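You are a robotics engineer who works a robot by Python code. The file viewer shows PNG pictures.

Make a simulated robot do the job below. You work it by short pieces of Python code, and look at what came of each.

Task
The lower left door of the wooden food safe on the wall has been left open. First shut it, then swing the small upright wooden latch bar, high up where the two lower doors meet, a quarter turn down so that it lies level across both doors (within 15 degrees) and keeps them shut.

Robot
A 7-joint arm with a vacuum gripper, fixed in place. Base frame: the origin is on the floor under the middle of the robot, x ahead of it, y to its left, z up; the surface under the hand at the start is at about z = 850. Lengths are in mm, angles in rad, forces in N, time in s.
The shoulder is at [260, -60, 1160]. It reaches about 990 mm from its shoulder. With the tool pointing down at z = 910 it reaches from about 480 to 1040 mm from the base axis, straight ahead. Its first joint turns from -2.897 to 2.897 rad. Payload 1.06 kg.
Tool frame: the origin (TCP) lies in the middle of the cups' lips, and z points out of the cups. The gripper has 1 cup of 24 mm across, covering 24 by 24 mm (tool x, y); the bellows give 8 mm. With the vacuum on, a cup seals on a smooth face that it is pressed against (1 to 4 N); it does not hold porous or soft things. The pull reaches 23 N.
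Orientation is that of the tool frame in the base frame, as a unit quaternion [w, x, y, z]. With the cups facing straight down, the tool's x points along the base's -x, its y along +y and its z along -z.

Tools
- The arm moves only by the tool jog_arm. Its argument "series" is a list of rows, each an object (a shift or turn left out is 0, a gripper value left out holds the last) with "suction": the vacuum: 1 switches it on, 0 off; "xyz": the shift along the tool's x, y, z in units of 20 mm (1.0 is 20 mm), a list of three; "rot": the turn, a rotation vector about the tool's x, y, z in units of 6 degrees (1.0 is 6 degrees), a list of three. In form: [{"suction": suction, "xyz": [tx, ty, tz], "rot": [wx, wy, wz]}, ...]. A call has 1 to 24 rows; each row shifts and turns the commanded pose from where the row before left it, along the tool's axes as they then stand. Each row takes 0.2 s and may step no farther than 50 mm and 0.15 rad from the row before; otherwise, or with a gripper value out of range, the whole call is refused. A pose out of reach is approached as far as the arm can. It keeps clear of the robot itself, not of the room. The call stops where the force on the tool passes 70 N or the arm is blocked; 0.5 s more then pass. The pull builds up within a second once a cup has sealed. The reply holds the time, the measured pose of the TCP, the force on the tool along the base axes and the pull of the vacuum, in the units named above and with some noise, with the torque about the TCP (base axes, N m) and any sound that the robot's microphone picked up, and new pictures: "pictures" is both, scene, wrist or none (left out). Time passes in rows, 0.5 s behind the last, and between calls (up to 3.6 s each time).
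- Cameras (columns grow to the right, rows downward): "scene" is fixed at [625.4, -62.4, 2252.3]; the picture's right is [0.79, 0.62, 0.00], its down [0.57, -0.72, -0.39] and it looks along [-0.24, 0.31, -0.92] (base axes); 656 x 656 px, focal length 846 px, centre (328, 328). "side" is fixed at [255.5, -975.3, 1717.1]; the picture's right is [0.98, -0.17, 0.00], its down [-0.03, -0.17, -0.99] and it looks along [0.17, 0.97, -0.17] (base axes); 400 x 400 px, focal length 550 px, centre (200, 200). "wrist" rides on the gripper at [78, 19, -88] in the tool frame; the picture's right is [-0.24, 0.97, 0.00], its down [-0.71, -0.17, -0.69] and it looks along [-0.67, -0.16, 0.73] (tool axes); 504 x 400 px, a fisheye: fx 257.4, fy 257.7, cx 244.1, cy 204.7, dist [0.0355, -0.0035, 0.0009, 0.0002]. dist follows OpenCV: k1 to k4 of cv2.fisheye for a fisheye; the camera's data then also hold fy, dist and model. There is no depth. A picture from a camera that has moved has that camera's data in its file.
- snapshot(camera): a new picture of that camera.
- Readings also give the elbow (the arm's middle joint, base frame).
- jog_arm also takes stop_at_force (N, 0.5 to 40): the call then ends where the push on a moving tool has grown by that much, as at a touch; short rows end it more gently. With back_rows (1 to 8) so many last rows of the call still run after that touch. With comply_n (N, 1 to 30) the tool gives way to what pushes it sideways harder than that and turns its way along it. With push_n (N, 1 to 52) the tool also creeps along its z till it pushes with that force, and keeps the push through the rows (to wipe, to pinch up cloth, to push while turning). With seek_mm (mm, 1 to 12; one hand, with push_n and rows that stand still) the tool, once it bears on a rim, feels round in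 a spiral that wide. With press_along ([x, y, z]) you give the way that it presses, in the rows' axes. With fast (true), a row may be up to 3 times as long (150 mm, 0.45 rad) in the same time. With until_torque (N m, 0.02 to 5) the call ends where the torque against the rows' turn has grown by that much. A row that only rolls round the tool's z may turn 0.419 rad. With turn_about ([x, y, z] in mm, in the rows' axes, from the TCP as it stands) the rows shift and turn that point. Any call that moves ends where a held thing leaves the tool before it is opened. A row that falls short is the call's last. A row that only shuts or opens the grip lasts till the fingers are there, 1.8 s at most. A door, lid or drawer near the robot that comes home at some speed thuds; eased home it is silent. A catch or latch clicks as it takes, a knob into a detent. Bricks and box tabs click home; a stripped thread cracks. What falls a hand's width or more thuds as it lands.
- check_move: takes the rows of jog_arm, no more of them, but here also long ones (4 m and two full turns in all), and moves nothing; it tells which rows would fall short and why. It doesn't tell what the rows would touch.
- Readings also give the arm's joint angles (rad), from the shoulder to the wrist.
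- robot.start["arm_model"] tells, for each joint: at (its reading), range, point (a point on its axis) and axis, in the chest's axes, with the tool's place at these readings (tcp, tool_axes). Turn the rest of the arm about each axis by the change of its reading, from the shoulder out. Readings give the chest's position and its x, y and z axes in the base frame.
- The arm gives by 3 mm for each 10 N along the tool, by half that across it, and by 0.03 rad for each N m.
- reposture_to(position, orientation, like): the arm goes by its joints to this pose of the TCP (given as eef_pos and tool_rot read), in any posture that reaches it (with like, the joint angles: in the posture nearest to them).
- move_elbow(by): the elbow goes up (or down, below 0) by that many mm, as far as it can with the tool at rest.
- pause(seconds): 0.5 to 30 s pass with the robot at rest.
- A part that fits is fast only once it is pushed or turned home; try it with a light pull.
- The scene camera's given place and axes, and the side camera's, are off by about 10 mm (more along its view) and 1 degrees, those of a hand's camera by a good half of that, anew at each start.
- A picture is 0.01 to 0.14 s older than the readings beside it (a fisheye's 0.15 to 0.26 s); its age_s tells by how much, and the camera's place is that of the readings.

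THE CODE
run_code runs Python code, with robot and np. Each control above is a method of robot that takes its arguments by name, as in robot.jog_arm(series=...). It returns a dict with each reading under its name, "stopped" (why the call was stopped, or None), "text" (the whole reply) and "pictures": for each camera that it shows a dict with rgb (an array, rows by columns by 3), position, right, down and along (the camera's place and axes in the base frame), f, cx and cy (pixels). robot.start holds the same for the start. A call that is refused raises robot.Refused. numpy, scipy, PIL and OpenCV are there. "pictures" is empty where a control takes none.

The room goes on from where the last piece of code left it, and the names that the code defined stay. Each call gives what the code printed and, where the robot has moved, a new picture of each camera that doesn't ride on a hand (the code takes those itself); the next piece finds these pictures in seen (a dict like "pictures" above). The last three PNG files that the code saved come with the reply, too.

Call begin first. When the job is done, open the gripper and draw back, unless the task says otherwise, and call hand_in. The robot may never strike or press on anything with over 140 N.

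Request:
begin()

```text
The code runs in /workdir/runs/start0.
t: 0.0
eef_pos: [672.7, -101.5, 1404.7]
tool_rot: [-0.001, 0.001, 1.0, 0.0]
force: [-0.1, -1.1, 0.6]
torque: [0.01, 0.0, 0.02]
pull: 0.0
joint angles: [-0.012, 0.0, 0.056, 1.595, 0.0, 1.546, 0.068]
elbow: [299.3, -59.5, 1573.3]
chest position: [260.2, 0.1, 1159.2]
chest axes: [[1.0, 0.0, -0.001], [0.0, 1.0, 0.0002], [0.001, -0.0002, 1.0]]
at 0 s; pictures: scene, side
```

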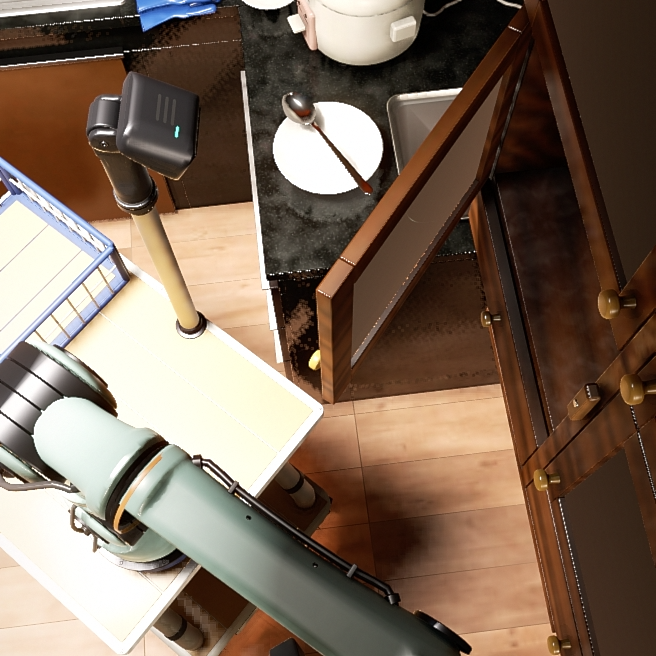

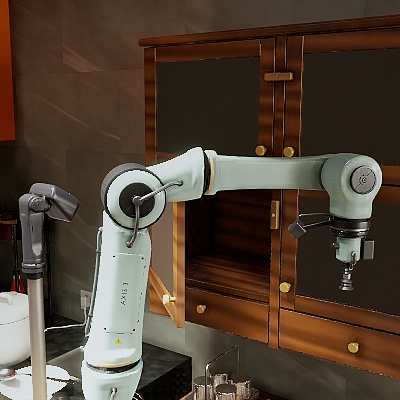

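```python
import json
from PIL import Image
s=robot.start
for k,v in s.items():
    if k!='pictures': print(k, v)
for c,p in s['pictures'].items():
    print(c,{k:v for k,v in p.items() if k!='rgb'})
r=robot.snapshot(camera='wrist')
p=r['pictures']['wrist']
print({k:v for k,v in p.items() if k!='rgb'})
Image.fromarray(p['rgb']).resize((1008,800),Image.LANCZOS).save('w.png')
Image.fromarray(s['pictures']['side']['rgb']).resize((1200,1200),Image.LANCZOS).save('side.png')
Image.fromarray(s['pictures']['scene']['rgb']).resize((1312,1312),Image.LANCZOS).save('scene.png')
```

```text
stopped None
text t: 0.0
eef_pos: [672.7, -101.5, 1404.7]
tool_rot: [-0.001, 0.001, 1.0, 0.0]
force: [-0.1, -1.1, 0.6]
torque: [0.01, 0.0, 0.02]
pull: 0.0
joint angles: [-0.012, 0.0, 0.056, 1.595, 0.0, 1.546, 0.068]
elbow: [299.3, -59.5, 1573.3]
chest position: [260.2, 0.1, 1159.2]
chest axes: [[1.0, 0.0, -0.001], [0.0, 1.0, 0.0002], [0.001, -0.0002, 1.0]]
t 0.0
eef_pos [672.7, -101.5, 1404.7]
tool_rot [-0.001, 0.001, 1.0, 0.0]
force [-0.1, -1.1, 0.6]
torque [0.01, 0.0, 0.02]
pull 0.0
joint angles [-0.012, 0.0, 0.056, 1.595, 0.0, 1.546, 0.068]
elbow [299.3, -59.5, 1573.3]
chest position [260.2, 0.1, 1159.2]
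chest axes [[1.0, 0.0, -0.001], [0.0, 1.0, 0.0002], [0.001, -0.0002, 1.0]]
arm_model {'at': [-0.01169, 0.00052, 0.05585, 1.59541, 0.0, 1.54584, 0.06754], 'range': [[-2.86234, 2.86234], [-1.46608, 2.05949], [-2.56563, 2.56563], [0.03491, 2.56563], [-2.86234, 2.86234], [-2.00713, 2.00713], [-3.00197, 3.00197]], 'point': [[-1.0, -59.8, -149.4], [-1.1, -59.7, 0.6], [-1.2, -59.7, 124.6], [38.1, -57.0, 414.0], [156.1, -49.0, 450.7], [409.3, -100.1, 444.7], [409.4, -100.1, 374.7]], 'axis': [[0.001, -0.0002, -1.0], [-0.0116, 0.9999, -0.0002], [-0.0005, 0.0002, 1.0], [-0.0675, 0.9977, -0.0003], [0.9974, 0.0674, -0.0241], [-0.0675, 0.9977, -0.0003], [0.0009, -0.0003, -1.0]], 'slides': [False, False, False, False, False, False, False], 'tcp': [409.5, -100.2, 246.7], 'tool_axes': [[-1.0, 0.0, -0.0009], [0.0, 1.0, -0.0003], [0.0009, -0.0003, -1.0]]}
scene {'position': array([ 625.4,  -62.4, 2252.3]), 'right': array([0.7853, 0.6191, 0.    ]), 'down': array([ 0.5691, -0.722 , -0.3935]), 'along': array([-0.2436,  0.309 , -0.9193]), 'f': 846.4, 'cx': 328.0, 'cy': 328.0, 'age_s': 0.095}
wrist {'position': array([ 595.2,  -81.1, 1494.1]), 'right': array([ 0.2351,  0.972 , -0.001 ]), 'down': array([ 0.7094, -0.1709,  0.6838]), 'along': array([ 0.6644, -0.1614, -0.7297]), 'f': 257.4, 'cx': 244.1, 'cy': 204.7, 'fy': 257.7, 'dist': array([ 0.0355, -0.0035,  0.0009,  0.0002]), 'model': 'fisheye', 'age_s': 0.176}
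side {'position': array([ 255.5, -975.3, 1717.1]), 'right': array([ 0.9848, -0.1737,  0.    ]), 'down': array([-0.0291, -0.1651, -0.9858]), 'along': array([ 0.1712,  0.9709, -0.1677]), 'f': 549.5, 'cx': 200.0, 'cy': 200.0, 'age_s': 0.063}
{'position': array([ 595.2,  -81.1, 1494.1]), 'right': array([ 0.2351,  0.972 , -0.001 ]), 'down': array([ 0.7094, -0.1709,  0.6838]), 'along': array([ 0.6644, -0.1614, -0.7297]), 'f': 257.4, 'cx': 244.1, 'cy': 204.7, 'fy': 257.7, 'dist': array([ 0.0355, -0.0035,  0.0009,  0.0002]), 'model': 'fisheye', 'age_s': 0.176}
at 0 s; pictures: w.png, side.png, scene.png
```

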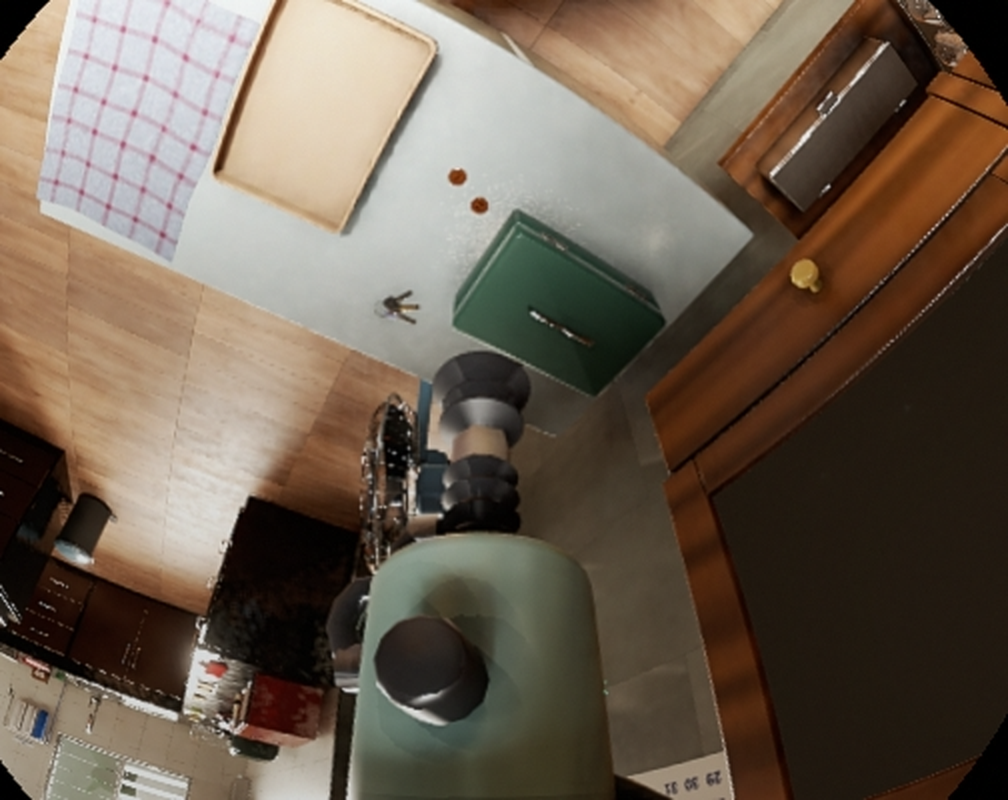

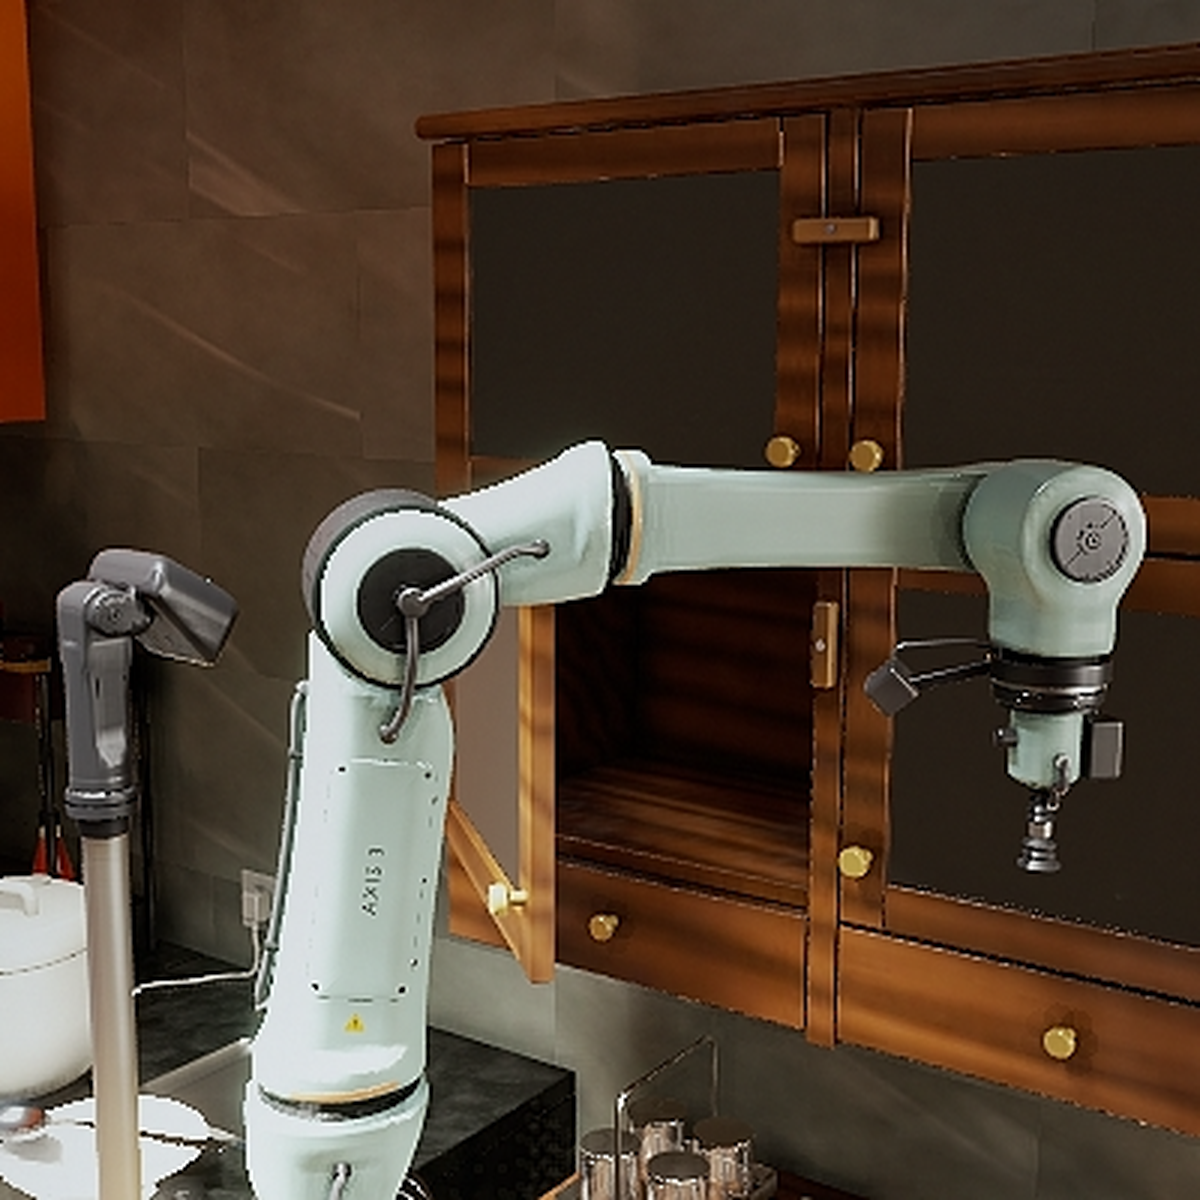

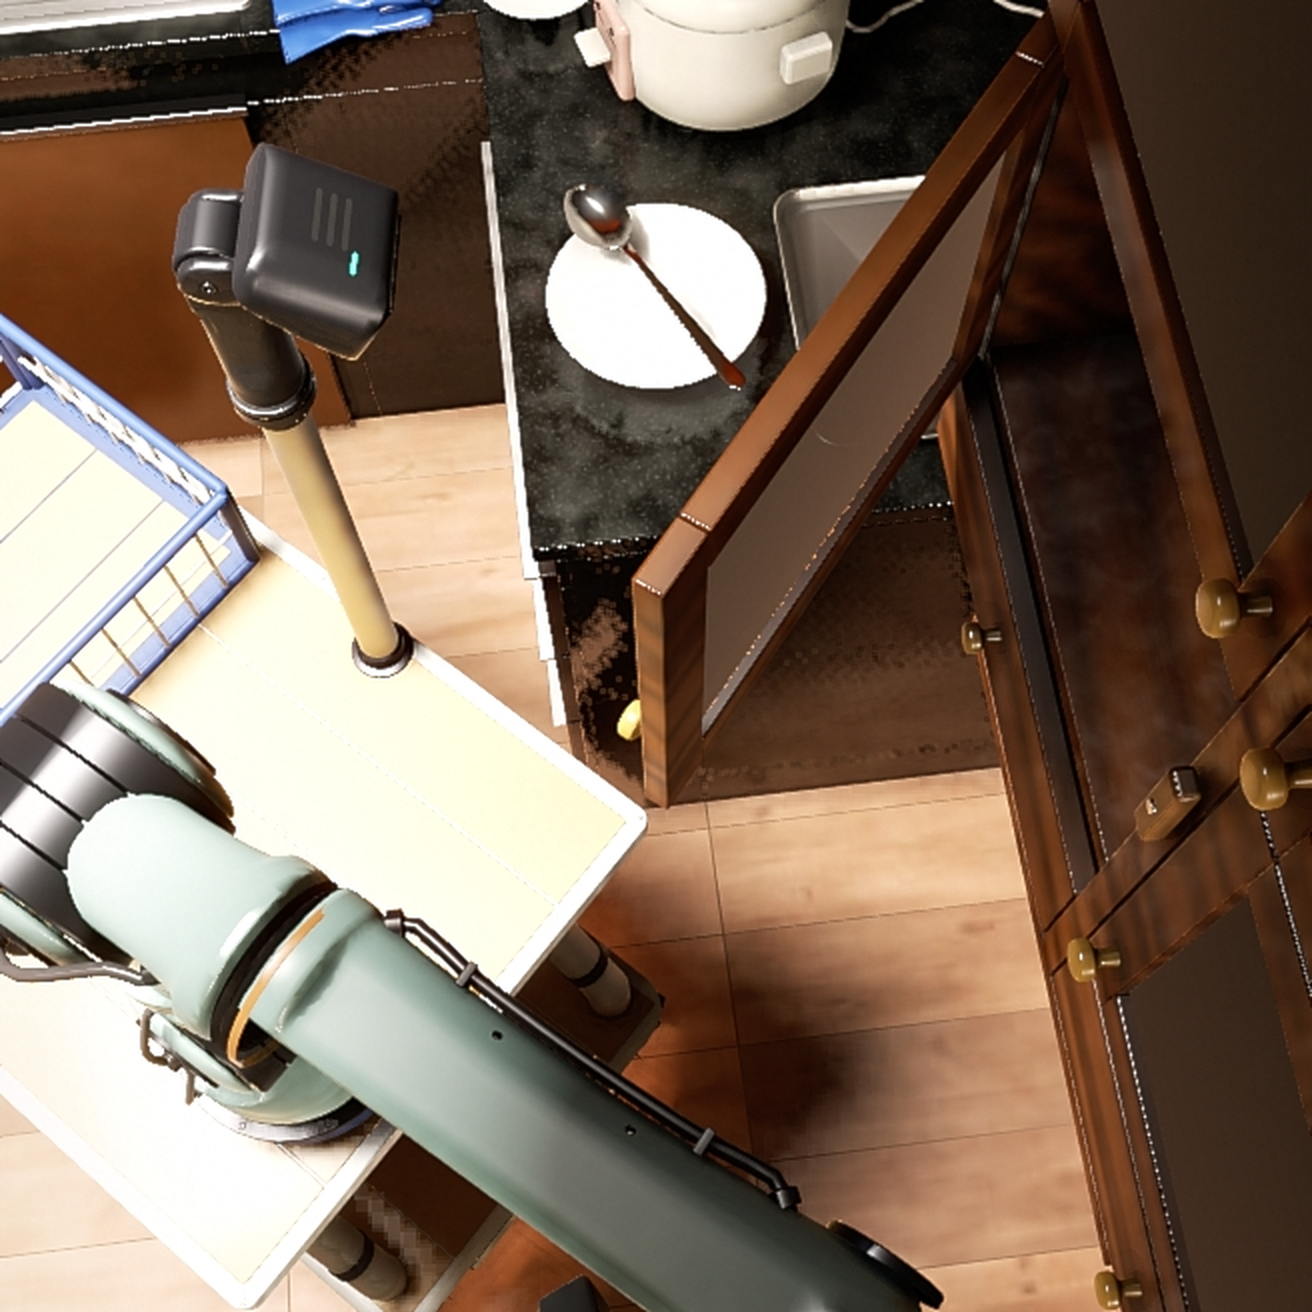

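```python
import cv2
from scipy.spatial.transform import Rotation as Rot
np.set_printoptions(precision=3,suppress=True)
def ray(p,u,v):
    if p.get('model')=='fisheye':
        K=np.array([[p['f'],0,p['cx']],[0,p['fy'],p['cy']],[0,0,1]])
        x=(u-p['cx'])/p['f'];y=(v-p['cy'])/p['fy'];td=np.hypot(x,y);th=td;k=p['dist']
        for i in range(20): th=td/(1+k[0]*th**2+k[1]*th**4+k[2]*th**6+k[3]*th**8)
        d=np.array([np.sin(th)*x/td,np.sin(th)*y/td,np.cos(th)])
    else:
        d=np.array([(u-p['cx'])/p['f'],(v-p['cy'])/p['f'],1.])
    d=d[0]*np.array(p['right'])+d[1]*np.array(p['down'])+d[2]*np.array(p['along'])
    return np.array(p['position'],float),d/np.linalg.norm(d)
def proj(p,X):
    d=np.array(X,float)-p['position'];c=np.array([d@p['right'],d@p['down'],d@p['along']])
    if p.get('model')=='fisheye':
        r=np.hypot(c[0],c[1]);th=np.arctan2(r,c[2]);k=p['dist']
        td=th*(1+k[0]*th**2+k[1]*th**4+k[2]*th**6+k[3]*th**8)
        return np.array([p['cx']+p['f']*td*c[0]/r,p['cy']+p['fy']*td*c[1]/r])
    return np.array([p['cx']+p['f']*c[0]/c[2],p['cy']+p['f']*c[1]/c[2]])
def tri(rays):
    A=np.zeros((3,3));b=np.zeros(3)
    for o,d in rays:
        M=np.eye(3)-np.outer(d,d);A+=M;b+=M@o
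    X=np.linalg.solve(A,b)
    return X,[round(float(np.linalg.norm(np.cross(X-o,d))),1) for o,d in rays]
S0=s['pictures']['scene'];D0=s['pictures']['side'];W0=p
f={'ULknob':((1218,607),(781,452)),'URknob':((1263,779),(865,455)),'LRknob':((1081,959),(853,861)),'Ldraw':((972,637),(602,927)),'Rdraw':((1105,1289),(1058,1042)),'latch':((1153,806),(820,645)),'LLknob':((630,720),(497,899)),'doorbot':((655,805),(540,981)),'mastcam':((315,250),(170,605))}
P={}
for k,(a,b) in f.items():
    P[k],e=tri([ray(S0,a[0]/2-.25,a[1]/2-.25),ray(D0,b[0]/3-.33,b[1]/3-.33)]);print(k,P[k],e)
print(tri([ray(S0,1105/2,1289/2),ray(D0,1058/3,1042/3),ray(W0,803/2,272/2)]))
print(proj(D0,s['eef_pos'])*3)
```

```text
ULknob [ 628.001  313.815 1612.794] [2.6, 2.6]
URknob [ 680.573  259.241 1613.712] [2.1, 2.1]
LRknob [ 681.641  265.835 1280.745] [2.4, 2.4]
Ldraw [ 504.985  449.915 1167.077] [2.8, 2.8]
Rdraw [ 807.986  143.12  1168.27 ] [2.8, 2.8]
latch [ 658.222  292.756 1456.686] [2.1, 2.1]
LLknob [ 384.027  219.348 1283.708] [1.8, 1.8]
doorbot [ 415.753  202.263 1222.061] [0.3, 0.3]
mastcam [ 147.412  256.949 1513.033] [4.0, 4.0]
(array([ 808.74 ,  134.888, 1166.385]), [9.9, 4.2, 12.7])
[1039.311  856.993]
at 0 s; pictures: none, as the robot has not moved
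```

```python
def onz(p,u,v,z):
    o,d=ray(p,u,v);return o+d*(z-o[2])/d[2]
def onplane(p,u,v,n,c):
    o,d=ray(p,u,v);return o+d*(c-o@n)/(d@n)
for z in (1500,1520,1540,1560):
    print(z,[onz(S0,a/2,b/2,z) for a,b in [(636,582),(665,597),(1050,15),(1075,25)]])
print([onz(S0,a/2,b/2,1222) for a,b in [(646,803),(667,807),(985,365)]])
# mast
for k,(a,b) in {'ring':((272,405),(100,815)),'joint':((207,285),(112,610)),'camfront':((355,355),(213,662)),'cam2':((398,195),(235,600))}.items():
    print(k,tri([ray(S0,a[0]/2,a[1]/2),ray(D0,b[0]/3,b[1]/3)]))
for z in (800,850,900,950): print(onz(S0,382/2,650/2,z))
am=s['arm_model']
C0=np.array(s['chest position']);CA=np.array(s['chest axes']).T
q0=np.array(am['at']);PT=np.array(am['point']);AX=np.array(am['axis']);AX/=np.linalg.norm(AX,axis=1)[:,None]
RG=np.array(am['range'])
def fk(q):
    R=np.eye(3);t=np.zeros(3);pts=[]
    for i in range(7):
        pts.append(R@PT[i]+t)
        Ri=Rot.from_rotvec(AX[i]*(q[i]-q0[i])).as_matrix()
        t=R@(PT[i]-Ri@PT[i])+t;R=R@Ri
    tcp=R@np.array(am['tcp'])+t
    return CA@tcp+C0, CA@R@np.array(am['tool_axes']).T, np.array([CA@x+C0 for x in pts])
print(fk(q0))
```

```text
1500 [array([ 393.767,  215.51 , 1500.   ]), array([ 410.024,  217.936, 1500.   ]), array([ 355.538,  647.117, 1500.   ]), array([ 370.916,  649.732, 1500.   ])]
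1520 [array([ 399.925,  208.122, 1520.   ]), array([ 415.75 ,  210.483, 1520.   ]), array([ 362.712,  628.255, 1520.   ]), array([ 377.681,  630.8  , 1520.   ])]
1540 [array([ 406.083,  200.733, 1540.   ]), array([ 421.476,  203.03 , 1540.   ]), array([ 369.886,  609.392, 1540.   ]), array([ 384.447,  611.868, 1540.   ])]
1560 [array([ 412.241,  193.345, 1560.   ]), array([ 427.201,  195.578, 1560.   ]), array([ 377.061,  590.529, 1560.   ]), array([ 391.212,  592.936, 1560.   ])]
[array([ 410.56 ,  199.797, 1222.   ]), array([ 422.738,  205.991, 1222.   ]), array([ 396.99 ,  607.129, 1222.   ])]
ring (array([  99.964,  222.999, 1361.896]), [1.7, 1.7])
joint (array([ 116.133,  205.269, 1516.39 ]), [0.1, 0.1])
camfront (array([ 180.778,  238.604, 1470.466]), [1.1, 1.1])
cam2 (array([ 179.449,  303.671, 1516.021]), [20.2, 20.2])
[ 35.675 271.996 800.   ]
[ 55.978 260.484 850.   ]
[ 76.281 248.971 900.   ]
[ 96.584 237.458 950.   ]
(array([ 669.947, -100.149, 1405.47 ]), array([[-1., -0., -0.],
       [ 0.,  1., -0.],
       [ 0., -0., -1.]]), array([[ 259.051,  -59.67 , 1009.789],
       [ 259.101,  -59.6  , 1159.789],
       [ 259.125,  -59.625, 1283.789],
       [ 298.714,  -56.983, 1573.15 ],
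       [ 416.751,  -48.99 , 1609.734],
       [ 669.945, -100.089, 1603.471],
       [ 669.975, -100.075, 1533.471]]))
at 0 s; pictures: none, as the robot has not moved
```

```python
from scipy.optimize import least_squares
def Rtool(az,pitch=0,roll=0):
    # z: azimuth az, pitched down by pitch; roll 0 => tool x up
    a=np.radians(az);b=np.radians(pitch)
    z=np.array([np.cos(a)*np.cos(b),np.sin(a)*np.cos(b),-np.sin(b)])
    x=np.array([0,0,1.])-z*z[2];x/=np.linalg.norm(x);y=np.cross(z,x)
    return np.array([x,y,z]).T@Rot.from_rotvec([0,0,np.radians(roll)]).as_matrix()
def ik(pos,R,qi,w=0.02):
    def res(q):
        p_,R_,_=fk(q)
        return np.r_[(p_-pos)/100,Rot.from_matrix(R_@R.T).as_rotvec()*3,w*(q-qi)]
    o=least_squares(res,np.clip(qi,RG[:,0]+.06,RG[:,1]-.06),bounds=(RG[:,0]+.05,RG[:,1]-.05))
    return o.x,np.linalg.norm(o.fun[:6])
rng=np.random.default_rng(0)
for pos,R in [((385,205,1470),Rtool(35,15,180)),((450,80,1480),Rtool(35,15,180)),((640,320,1470),Rtool(45,0,180))]:
    print(pos)
    for i in range(14):
        qi=q0 if i==0 else rng.uniform(RG[:,0],RG[:,1])*0.7
        q,e=ik(np.array(pos),R,qi)
        if e<0.02: print(q,'elbow',fk(q)[2][3].round(),'wrist',fk(q)[2][5].round())
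```

```text
(385, 205, 1470)
[-0.152 -1.012  0.662  2.231  0.432  0.471  0.131] elbow [ -75.  -86. 1405.] wrist [ 228.   95. 1521.]
[ 0.749 -1.361  0.311  2.113  1.396  1.364 -0.666] elbow [ -23.  219. 1283.] wrist [ 228.   95. 1521.]
[-1.52  -0.672  0.161  2.485 -1.315  0.975  1.695] elbow [ 241. -286. 1507.] wrist [ 228.   95. 1521.]
[-0.431 -0.91   0.655  2.362 -0.26   0.371  0.796] elbow [ -30. -166. 1438.] wrist [ 228.   95. 1521.]
[-0.255 -0.972  0.675  2.276  0.194  0.414  0.363] elbow [ -61. -118. 1418.] wrist [ 228.   95. 1521.]
[-0.029 -1.064  0.632  2.189  0.67   0.562 -0.099] elbow [ -87.  -46. 1388.] wrist [ 228.   95. 1521.]
[ 0.667 -1.378  0.269  2.488 -1.733 -1.278  2.138] elbow [ -47.  195. 1277.] wrist [ 228.   95. 1521.]
[-0.948 -0.724  0.205  2.17   2.351 -0.627 -2.176] elbow [ 110. -254. 1495.] wrist [ 228.   95. 1521.]
[-0.316 -0.95   0.674  2.306  0.04   0.391  0.512] elbow [ -51. -135. 1425.] wrist [ 228.   95. 1521.]
[ 2.721  0.913 -2.484  2.358 -0.236  0.371  0.774] elbow [ -32. -164. 1437.] wrist [ 228.   95. 1521.]
[-0.975 -0.753  0.421  2.472 -1.091  0.613  1.523] elbow [ 102. -263. 1486.] wrist [ 228.   95. 1521.]
(450, 80, 1480)
[-0.35  -0.956  0.245  2.303  0.366  0.473 -0.164] elbow [ -41. -159. 1429.] wrist [ 293.  -30. 1531.]
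[-0.137 -0.992 -0.042  2.516 -2.182 -0.583  2.091] elbow [ -62. -105. 1419.] wrist [ 293.  -30. 1533.]
[ 0.931 -1.065  0.171  2.172  1.421  1.524 -1.086] elbow [  60.  219. 1394.] wrist [ 293.  -30. 1531.]
[ 0.251 -0.989  0.215  2.196  1.071  0.902 -0.848] elbow [ -53.   29. 1419.] wrist [ 293.  -30. 1531.]
[-0.309 -0.957  0.244  2.29   0.438  0.494 -0.236] elbow [ -45. -147. 1429.] wrist [ 293.  -30. 1531.]
[-1.962 -1.016 -0.181  2.175  1.803 -1.338 -2.068] elbow [ 392. -363. 1411.] wrist [ 293.  -30. 1531.]
[-0.413 -0.956  0.244  2.327  0.242  0.444 -0.041] elbow [ -34. -178. 1429.] wrist [ 293.  -30. 1531.]
[ 0.128 -0.979  0.221  2.206  0.976  0.8   -0.763] elbow [ -59.  -10. 1422.] wrist [ 293.  -30. 1531.]
[ 0.173 -0.982  0.219  2.202  1.013  0.837 -0.797] elbow [ -57.    4. 1421.] wrist [ 293.  -30. 1531.]
[-0.149 -0.991 -0.045  2.516 -2.192 -0.574  2.1  ] elbow [ -61. -110. 1419.] wrist [ 293.  -30. 1532.]
[-0.786 -0.968  0.165  2.471 -0.563  0.423  0.728] elbow [  29. -280. 1426.] wrist [ 293.  -30. 1531.]
[-0.159 -0.991 -0.048  2.516 -2.2   -0.566  2.107] elbow [ -61. -113. 1419.] wrist [ 293.  -30. 1532.]
(640, 320, 1470)
[-0.324 -0.151  0.579  2.047  0.325 -0.358 -0.223] elbow [ 224.  -48. 1573.] wrist [ 500.  180. 1470.]
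[-0.626 -0.137  0.305  2.028  0.427 -0.35  -0.362] elbow [ 237.  -61. 1574.] wrist [ 500.  180. 1470.]
[ 0.393 -0.299  1.146  2.132 -0.112 -0.451  0.373] elbow [ 175.   14. 1560.] wrist [ 500.  180. 1470.]
[-0.255 -0.156  0.641  2.053  0.297 -0.362 -0.185] elbow [ 221.  -45. 1573.] wrist [ 500.  180. 1470.]
[ 0.041 -0.194  0.894  2.081  0.153 -0.383  0.009] elbow [ 205.  -27. 1570.] wrist [ 500.  180. 1470.]
[-2.273 -0.519 -1.25   2.191 -2.706  0.623  2.274] elbow [ 413. -184. 1525.] wrist [ 500.  180. 1470.]
[ 0.22   1.281  2.399  1.961  0.841 -1.34  -2.164] elbow [ 643. -118. 1306.] wrist [ 500.  180. 1470.]
[ 0.315 -0.266  1.098  2.119 -0.04  -0.428  0.273] elbow [ 183.    2. 1563.] wrist [ 500.  180. 1470.]
[-0.779 -0.134  0.164  2.02   0.472 -0.349 -0.425] elbow [ 243.  -67. 1575.] wrist [ 500.  180. 1470.]
[ 0.664 -0.432  1.011  1.941  2.14   0.541 -1.807] elbow [ 159.   62. 1544.] wrist [ 500.  180. 1470.]
[ 0.059 -0.198  0.909  2.083  0.144 -0.385  0.022] elbow [ 204.  -25. 1570.] wrist [ 500.  180. 1470.]
[ 0.864 -0.64   1.027  1.937  2.105  0.724 -1.568] elbow [ 135.  138. 1503.] wrist [ 500.  180. 1470.]
at 0 s; pictures: none, as the robot has not moved
```

```python
last=dict(s)
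def q2R(q): return Rot.from_quat([q[1],q[2],q[3],q[0]]).as_matrix()
def R2q(R):
    q=Rot.from_matrix(R).as_quat();return [float(q[3]),float(q[0]),float(q[1]),float(q[2])]
def show(r):
    global last
    last=r
    print(r['text'] if 'text' in r else r)
def wpic(name='w.png',k=2):
    r=robot.snapshot(camera='wrist');p=r['pictures']['wrist']
    Image.fromarray(p['rgb']).resize((504*k,400*k),Image.LANCZOS).save(name);return p
r=robot.jog_arm(series=[{'rot':[0,0,-2.0]}]*13);show(r)
Wb=wpic()
```

```text
t: 3.6
eef_pos: [671.3, -100.4, 1406.9]
tool_rot: [0.0, 0.978, -0.209, -0.003]
force: [0.7, 0.0, 0.0]
torque: [0.01, 0.0, 0.01]
pull: 0.0
joint angles: [-0.012, 0.002, 0.056, 1.59, 0.002, 1.553, -2.651]
elbow: [299.3, -59.5, 1573.3]
joints allow a turn about the tool's z of: [5.585, -0.349]
chest position: [260.2, 0.2, 1159.2]
chest axes: [[1.0, 0.0, -0.001], [0.0, 1.0, 0.0002], [0.001, -0.0002, 1.0]]
at 4 s; pictures: scene, side, w.png
```

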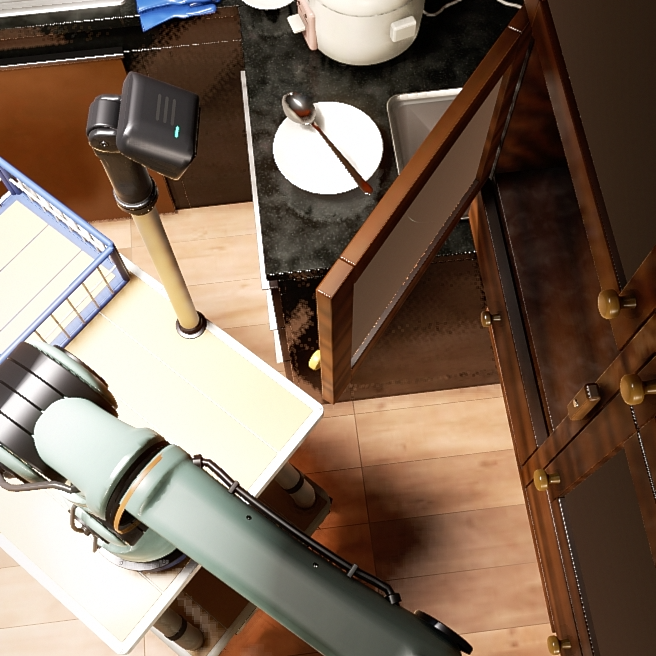

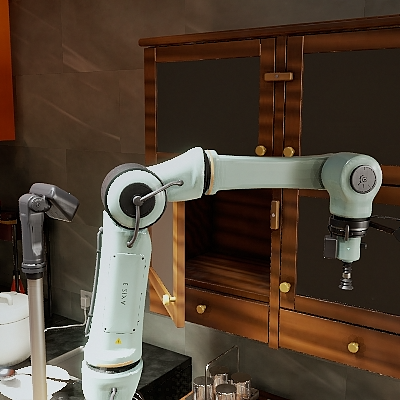

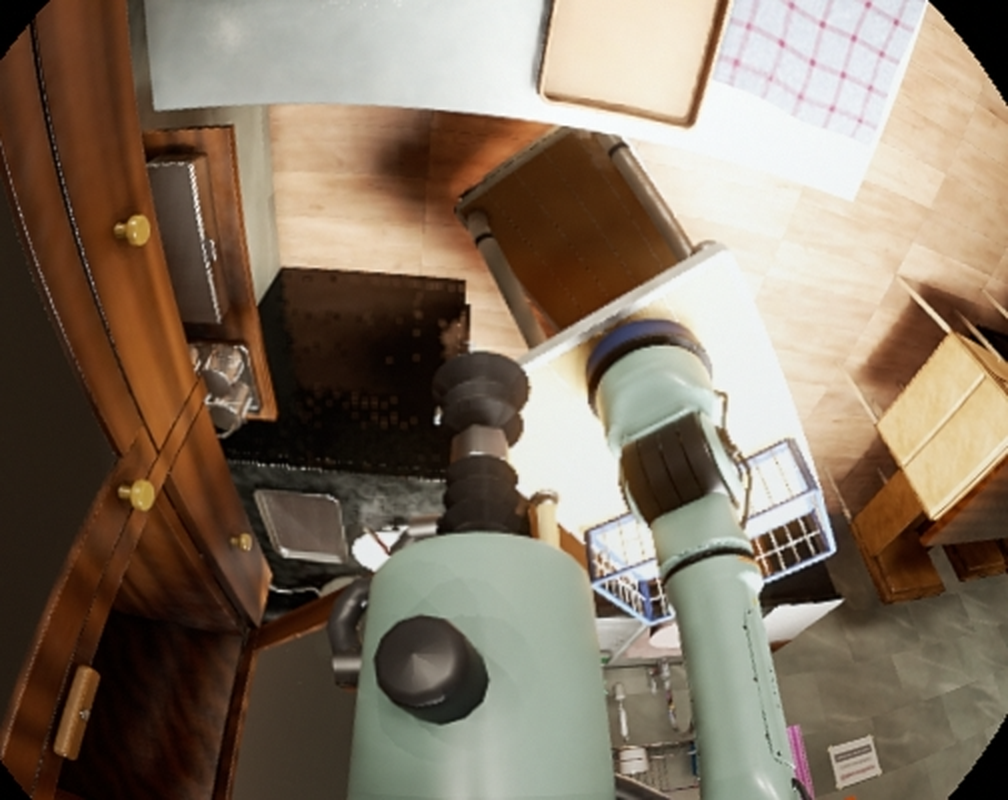

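```python
r=robot.jog_arm(series=[{'rot':[0,0,2.0]}]*13);show(r)
def cur(): return np.array(last['eef_pos'],float),q2R(last['tool_rot'])
def rows_to(wps,step=25,astep=0.1,start=None):
    p,R=start or cur();rows=[]
    for (p1,R1) in wps:
        p1=np.array(p1,float);rv=Rot.from_matrix(R.T@R1).as_rotvec()
        n=int(max(1,np.ceil(np.linalg.norm(p1-p)/step),np.ceil(np.linalg.norm(rv)/astep)))
        dp=(p1-p)/n
        for i in range(n):
            rows.append({'xyz':[float(x) for x in R.T@dp/20],'rot':[float(x) for x in rv/n/np.radians(6)]})
            R=R@Rot.from_rotvec(rv/n).as_matrix()
        p=p1
    return rows
rows=rows_to([((520,20,1470),Rtool(35,35,180))])
print(len(rows));print(robot.check_move(series=rows)['text'])
```

```text
t: 6.6
eef_pos: [670.3, -99.9, 1405.8]
tool_rot: [-0.002, 0.002, 1.0, -0.002]
force: [-0.2, -0.2, -0.2]
torque: [0.02, -0.03, -0.02]
pull: 0.1
joint angles: [-0.014, -0.003, 0.056, 1.597, -0.003, 1.55, 0.073]
elbow: [296.4, -56.4, 1574.1]
joints allow a turn about the tool's z of: [2.793, -2.967]
chest position: [260.2, 0.1, 1159.2]
chest axes: [[1.0, 0.0, -0.001], [0.0, 1.0, 0.0002], [0.001, -0.0002, 1.0]]
12
every row is in reach
at 7 s; pictures: scene, side
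```

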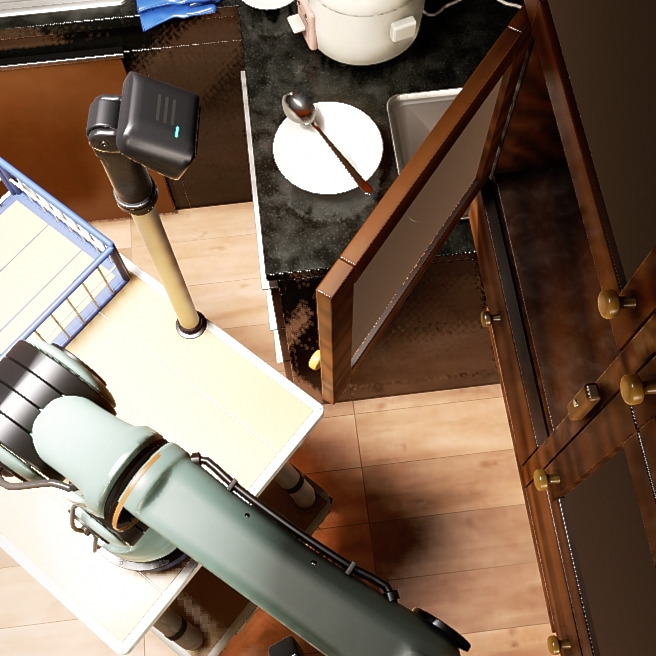

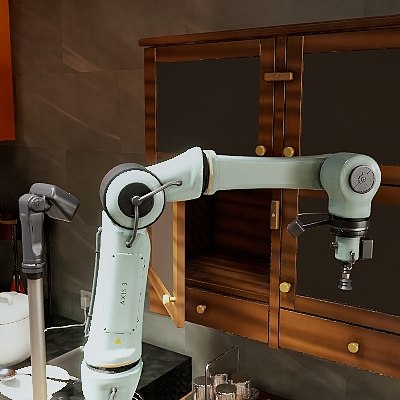

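```python
rows=rows_to([((520,20,1470),Rtool(35,35,180))],step=18,astep=0.07)
show(robot.jog_arm(series=rows))
W1=wpic()
```

```text
t: 10.4
eef_pos: [518.9, 18.8, 1469.8]
tool_rot: [0.443, -0.266, 0.844, 0.142]
force: [-0.4, -0.1, -0.6]
torque: [0.01, 0.0, 0.04]
pull: 0.1
joint angles: [-0.257, -0.716, 0.047, 2.096, 0.38, 0.846, -0.415]
elbow: [27.4, -118.1, 1497.2]
joints allow a turn about the tool's z of: [3.665, -4.014]
chest position: [259.8, 0.1, 1159.3]
chest axes: [[1.0, 0.0, -0.0006], [0.0, 1.0, 0.0003], [0.0006, -0.0003, 1.0]]
at 10 s; pictures: scene, side, w.png
```

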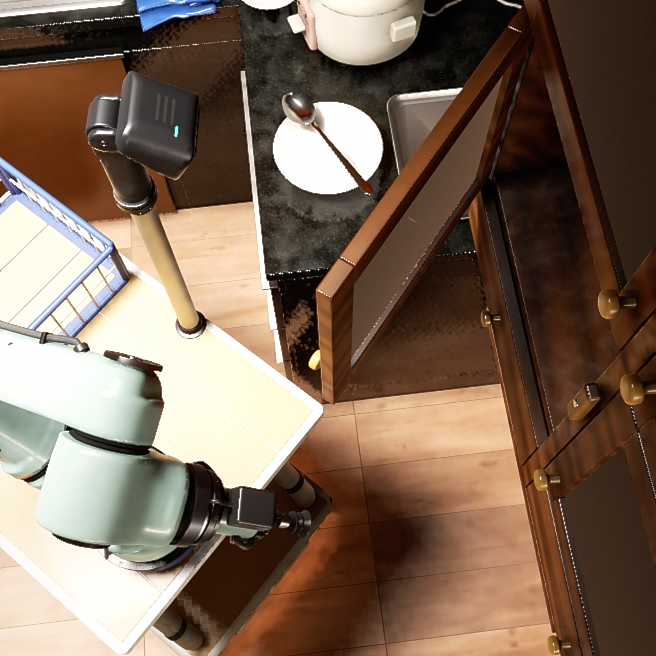

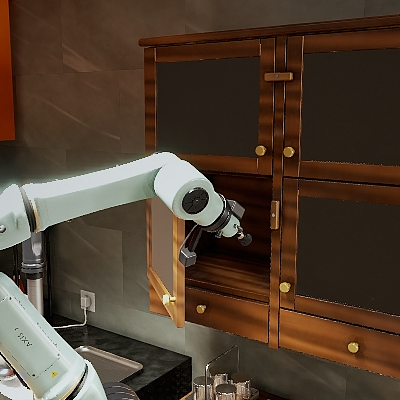

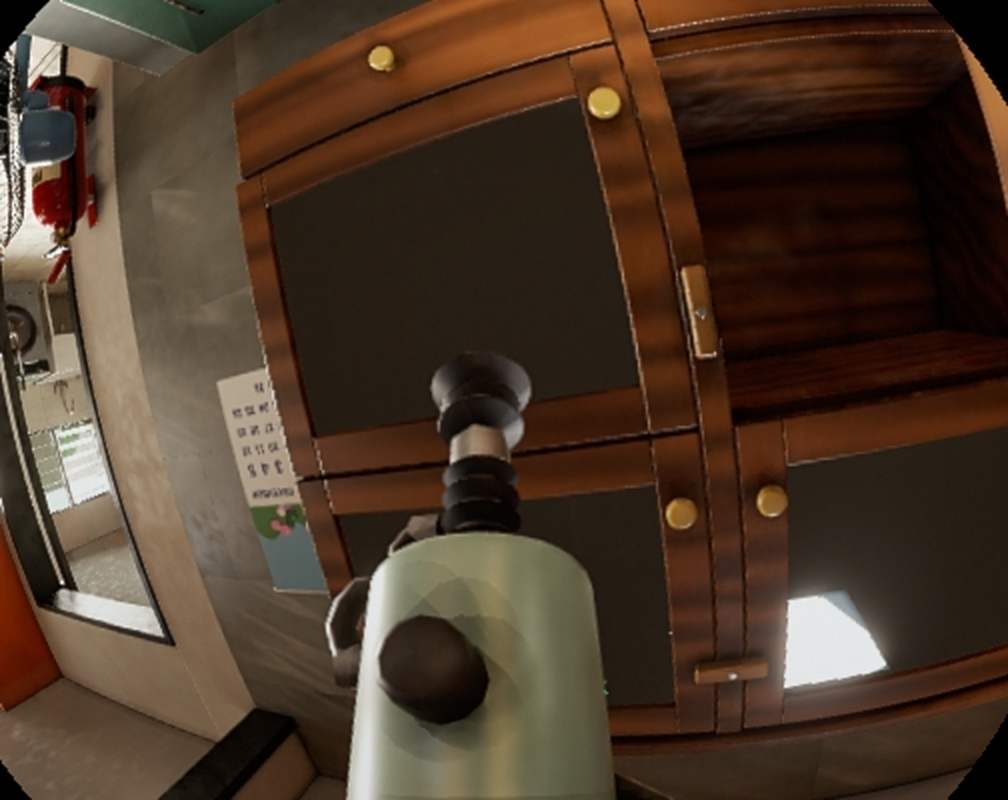

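```python
for (a,b,z) in [(235,295,1545),(258,143,1545),(375,330,1505),(398,190,1505),(355,357,1470),(185,280,1520)]:
    print(onz(S0,a/2,b/2,z))
S1=seen['scene'];D1=seen['side']
pp,RR,pts=fk(np.array(last['joint angles']));print(pp,pts[5],proj(S1,pts[5]),proj(D1,pts[5]))
for a,b in [(130,355),(160,370),(80,548),(38,510)]:
    X=onz(S1,a,b,pts[5][2]);print(X,X-pts[5],RR.T@(X-pts[5]))
for az,pit,z in [(35,20,1460),(45,20,1460),(45,25,1500),(50,20,1480)]:
    q,e=ik(np.array([403,225,z]),Rtool(az,pit,180),np.array(last['joint angles']))
    p_,R_,pts=fk(q);print(az,pit,z,q,e,'elb',pts[3],'wr',pts[5],'cover',pts[5]+R_[:,1]*105)
```

```text
[ 151.034  199.224 1545.   ]
[  94.34   275.528 1545.   ]
[ 197.004  243.489 1505.   ]
[ 146.274  318.539 1505.   ]
[ 180.067  238.116 1470.   ]
[ 107.351  199.141 1520.   ]
[ 518.12    19.706 1470.87 ] [ 384.558  -74.259 1582.834] [ 79.961 498.346] [182.42  187.953]
[ 331.454   38.999 1582.834] [-53.103 113.258   0.   ] [-11.866 123.223  17.963]
[ 360.678   44.77  1582.834] [-23.879 119.028   0.   ] [-27.304 111.174  40.409]
[ 411.912 -101.762 1582.834] [ 27.354 -27.503   0.   ] [ -3.836 -38.223   5.388]
[ 365.131 -101.325 1582.834] [-19.427 -27.067   0.   ] [ 17.757 -11.013 -25.95 ]
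35 20 1460 [ 0.018 -0.99   0.687  2.148  0.661  0.596 -0.084] 0.0001761224904031402 elb [ -69.323  -28.594 1412.016] wr [ 250.562  118.299 1527.707] cover [ 190.334  204.307 1527.707]
45 20 1460 [-0.185 -0.883  0.602  2.177  0.667  0.523 -0.218] 0.00015073522563481968 elb [ -38.794  -92.465 1447.242] wr [ 271.4     93.456 1527.706] cover [ 197.152  167.7   1527.706]
45 25 1500 [-0.157 -0.833  0.575  2.027  0.567  0.707 -0.146] 0.00012416619317377067 elb [ -24.375  -82.755 1462.369] wr [ 276.075   98.126 1583.658] cover [ 201.826  172.37  1583.658]
50 20 1480 [-0.283 -0.827  0.531  2.135  0.646  0.543 -0.27 ] 0.00012343754208009588 elb [ -16.523 -118.838 1464.709] wr [ 283.362   82.49  1547.704] cover [ 202.926  149.981 1547.704]
at 10 s; pictures: none, as the robot has not moved
```

```python
print(proj(S1,last['eef_pos']),proj(D1,last['eef_pos']))
Rp=Rtool(50,22,180)
rows=rows_to([((400,100,1480),Rp),((362,170,1480),Rp)],step=15,astep=0.06)
print(len(rows),robot.check_move(series=rows)['text'])
show(robot.jog_arm(series=rows,stop_at_force=8))
W2=wpic()
```

```text
[291.345 535.295] [245.309 237.616]
16 every row is in reach
t: 20.6
eef_pos: [364.2, 169.5, 1477.9]
tool_rot: [0.505, -0.352, 0.752, 0.234]
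force: [1.3, 0.0, 0.0]
torque: [-0.01, 0.0, -0.05]
pull: 0.1
joint angles: [-0.304, -0.988, 0.419, 2.168, 0.644, 0.744, -0.29]
elbow: [-53.9, -140.6, 1417.8]
joints allow a turn about the tool's z of: [3.84, -4.363]
chest position: [260.5, 0.7, 1158.9]
chest axes: [[1.0, 0.0, -0.0005], [0.0, 1.0, 0.0002], [0.0005, -0.0002, 1.0]]
at 21 s; pictures: scene, side, w.png
```

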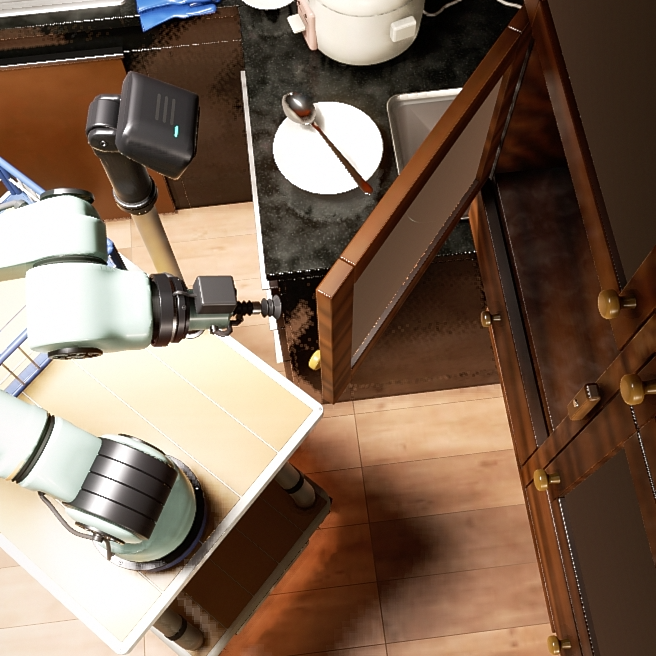

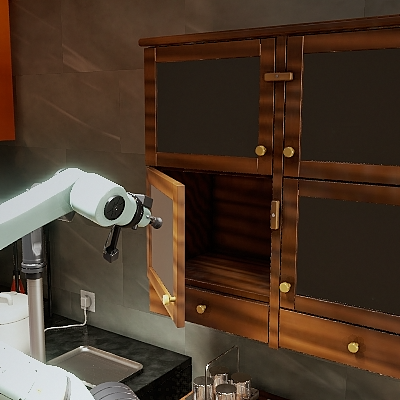

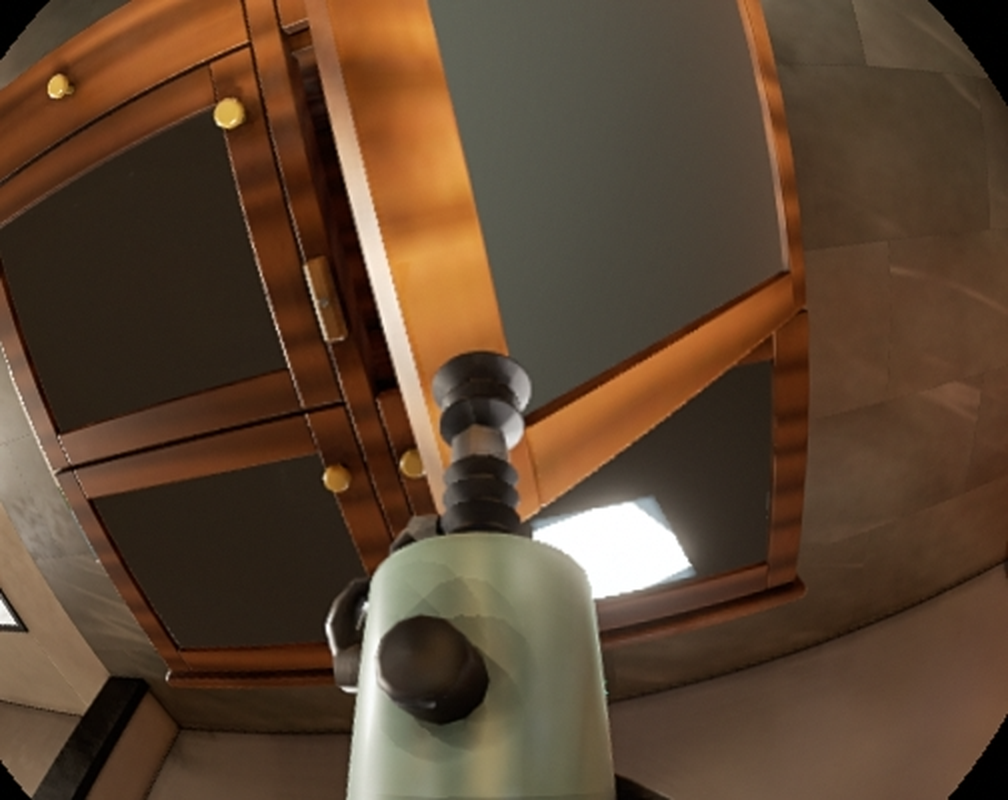

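```python
S2=seen['scene'];D2=seen['side'];T2=np.array(last['eef_pos'])
from PIL import ImageDraw
def crop(p,c,h=30,k=8,gain=1.0):
    c=np.round(c).astype(int)
    a=np.clip(255*(p['rgb']/255.)**(1/gain),0,255).astype(np.uint8)
    im=Image.fromarray(a).crop((c[0]-h,c[1]-h,c[0]+h,c[1]+h)).resize((2*h*k,2*h*k),Image.BICUBIC)
    d=ImageDraw.Draw(im)
    for x in range(c[0]-h,c[0]+h):
        if x%10==0:
            X=(x-c[0]+h+.5)*k;d.line([X,0,X,8],fill='cyan');d.text((X-8,10),str(x),fill='cyan')
    for y in range(c[1]-h,c[1]+h):
        if y%10==0:
            Y=(y-c[1]+h+.5)*k;d.line([0,Y,8,Y],fill='cyan');d.text((10,Y-5),str(y),fill='cyan')
    return im
def sheet(ims,name,cols=3):
    w,h=ims[0].size;n=len(ims);o=Image.new('RGB',(w*min(cols,n),h*((n+cols-1)//cols)))
    for i,m in enumerate(ims): o.paste(m,((i%cols)*w,(i//cols)*h))
    o.save(name)
sheet([crop(S1,(300,523),25),crop(S2,(272,307),25),crop(D0,(346,285),25),crop(D1,(245,238),25),crop(D2,(157,222),25),crop(D2,(275,215),25,gain=1.5)],'c.png')
print(proj(S2,T2),proj(D2,T2))
```

```text
[266.506 316.656] [156.891 220.489]
at 21 s; pictures: c.png
```

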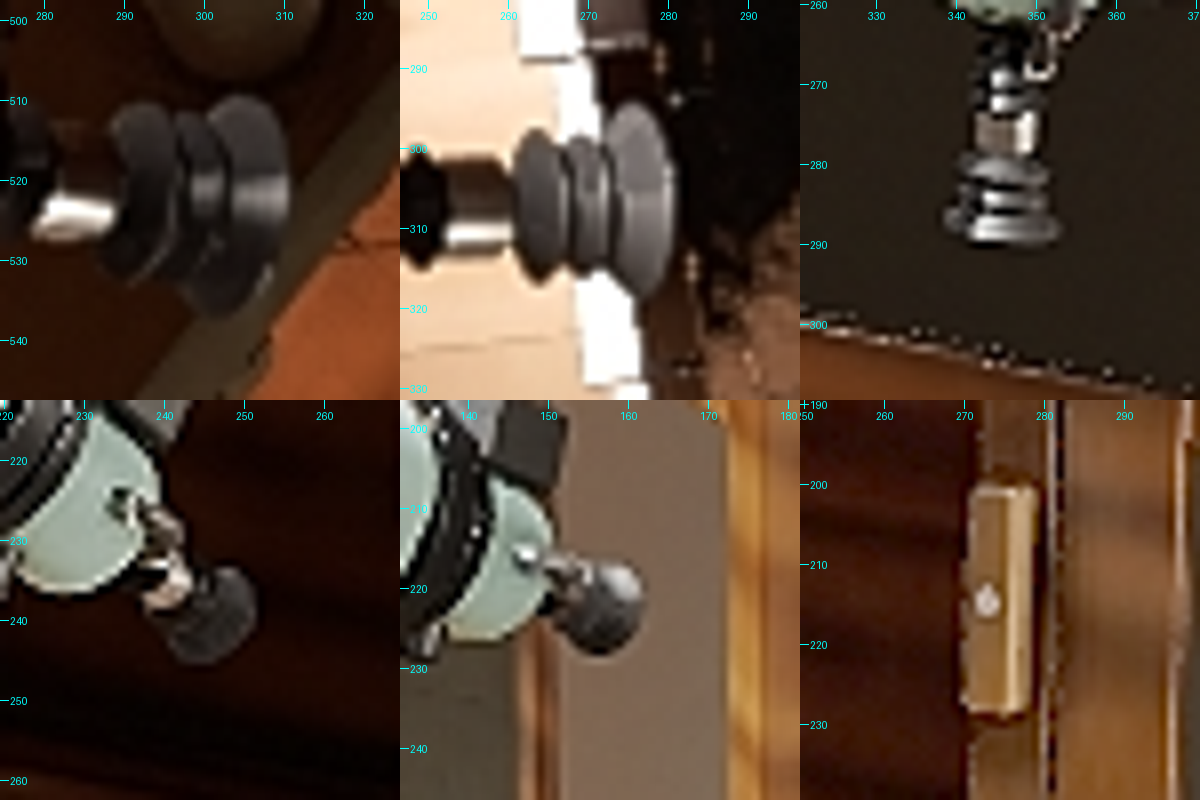

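```python
obs=[]  # (camtype, pic, name or xyz, uv)
def w2(u,v): return (u/2-.25,v/2-.25)
for k,(a,b) in f.items():
    if k in('mastcam','doorbot'):continue
    obs.append(('S',S0,k,w2(*a)));obs.append(('D',D0,k,(b[0]/3-.33,b[1]/3-.33)))
for pic,d in [(W0,{'Rdraw':(803,272)}),(Wb,{'Rdraw':(138,230),'LRknob':(143,495),'Ldraw':(245,541),'latch':(85,714)}),
  (W1,{'Rdraw':(380,57),'LRknob':(604,102),'latch':(702,314),'URknob':(681,514),'ULknob':(771,501),'ulatch':(732,676),'hingetop':None}),
  (W2,{'Rdraw':(57,86),'LRknob':(229,113),'latch':(325,302),'URknob':(336,479),'ULknob':(411,465),'hingetop':(805,309),'stiletop':(539,505)})]:
    for k,uv in d.items():
        if uv: obs.append(('W',pic,k,w2(*uv)))
obs+=[('D',D0,'ulatch',(831/3-.33,229/3-.33)),('S',S0,'stiletop',w2(681,516)),('S',S0,'hingetop',w2(1050,12)),('D',D2,'hingetop',(146,166))]
obs+=[('S',S1,np.array([518.9,18.8,1469.8]),(303.2,523.2)),('S',S2,T2,(276,306.3)),('D',D0,np.array(s['eef_pos']),(345.7,287.8)),('D',D1,np.array([518.9,18.8,1469.8]),(246,239.3)),('D',D2,T2,(156.6,222.7))]
P.update(ulatch=np.array([660,292,1790.]),hingetop=np.array([372,610,1540.]),stiletop=np.array([402,245,1540.]))
def adj(p,x):
    M=np.array([p['right'],p['down'],p['along']]).T
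    M2=M@Rot.from_rotvec(x[3:]).as_matrix();q=dict(p)
    q.update(position=p['position']+M@x[:3],right=M2[:,0],down=M2[:,1],along=M2[:,2]);return q
def bundle():
    global CAL
    names=sorted({o[2] for o in obs if isinstance(o[2],str)})
    def res(x):
        cal={'S':x[:6],'D':x[6:12],'W':x[12:18]};pts=dict(zip(names,x[18:].reshape(-1,3)));r=[]
        for t,pic,k,uv in obs:
            r+=list((proj(adj(pic,cal[t]),pts[k] if isinstance(k,str) else k)-uv)/1.0)
        sg=np.array([8,8,14,.015,.015,.015]);return np.r_[r,x[:6]/sg,x[6:12]/sg,x[12:18]/np.array([4,4,5,.009,.009,.009])]
    o=least_squares(res,np.r_[np.zeros(18),np.array([P[k] for k in names]).ravel()],loss='soft_l1',x_scale='jac')
    x=o.x;CAL={'S':x[:6],'D':x[6:12],'W':x[12:18]};P.update(zip(names,x[18:].reshape(-1,3)))
    print(CAL);print('rms',np.sqrt(np.mean(res(x)[:2*len(obs)]**2)),'max',np.abs(res(x)[:2*len(obs)]).max())
    return names
nn=np.array([.7071,.7071,0]);uu=np.array([.7071,-.7071,0])
for k in bundle(): print(k,P[k],'u %.1f n %.1f'%(P[k]@uu,P[k]@nn))
```

```text
{'S': array([-5.494, -0.063, -1.682, -0.013, -0.005,  0.005]), 'D': array([-2.493,  1.677, -0.16 ,  0.005,  0.002, -0.006]), 'W': array([ 3.311,  2.546, -9.167, -0.003,  0.   ,  0.   ])}
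rms 0.5058603886840147 max 1.9439946488579665
LLknob [ 385.035  198.743 1294.606] u 131.7 n 412.8
LRknob [ 677.934  243.132 1295.023] u 307.4 n 651.3
Ldraw [ 505.134  422.084 1182.118] u 58.7 n 655.6
Rdraw [ 801.884  120.474 1186.493] u 481.8 n 652.2
ULknob [ 624.454  295.331 1619.503] u 232.7 n 650.4
URknob [ 676.33   242.678 1619.618] u 306.6 n 649.8
hingetop [ 376.331  574.784 1556.236] u -140.3 n 672.5
latch [ 654.165  272.491 1467.36 ] u 269.9 n 655.2
stiletop [ 405.087  220.465 1553.461] u 130.5 n 442.3
ulatch [ 653.472  274.686 1792.932] u 267.8 n 656.3
at 21 s; pictures: none, as the robot has not moved
```

```python
H=np.array([376.3,574.8,0])
def arc(a,r=370,off=10,z=1480):
    a=np.radians(a);d=np.array([np.cos(a),np.sin(a),0]);n_=np.array([-np.sin(a),np.cos(a),0])
    return H+r*d-off*n_+[0,0,z]
print(arc(-88),arc(-85.3),arc(-80))
show(robot.jog_arm(series=rows_to([(arc(-88),Rp)],step=8),stop_at_force=5))
show(robot.jog_arm(series=rows_to([(arc(a),Rp) for a in (-86,-84,-82,-80)],step=4),stop_at_force=8))
W3=wpic()
```

```text
[ 379.219  204.676 1480.   ] [ 396.651  205.225 1480.   ] [ 430.702  208.685 1480.   ]
t: 22.6
eef_pos: [377.8, 203.9, 1481.2]
tool_rot: [0.507, -0.349, 0.751, 0.237]
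force: [0.9, 0.3, 0.5]
torque: [-0.03, 0.01, 0.01]
pull: 0.0
joint angles: [-0.262, -0.916, 0.499, 2.131, 0.668, 0.674, -0.272]
elbow: [-39.7, -121.6, 1441.3]
joints allow a turn about the tool's z of: [3.665, -4.363]
chest position: [260.6, 0.8, 1158.9]
chest axes: [[1.0, 0.0, -0.0005], [0.0, 1.0, 0.0001], [0.0005, -0.0001, 1.0]]
t: 26.2
eef_pos: [429.9, 208.8, 1480.2]
tool_rot: [0.507, -0.351, 0.751, 0.234]
force: [-0.5, -0.3, 0.0]
torque: [-0.01, 0.0, -0.01]
pull: 0.1
joint angles: [-0.267, -0.782, 0.468, 2.115, 0.668, 0.59, -0.367]
elbow: [-1.1, -109.9, 1479.1]
joints allow a turn about the tool's z of: [3.84, -4.189]
chest position: [260.7, 0.8, 1158.9]
chest axes: [[1.0, 0.0, -0.0006], [0.0, 1.0, 0.0001], [0.0006, -0.0001, 1.0]]
at 26 s; pictures: scene, side, w.png
```

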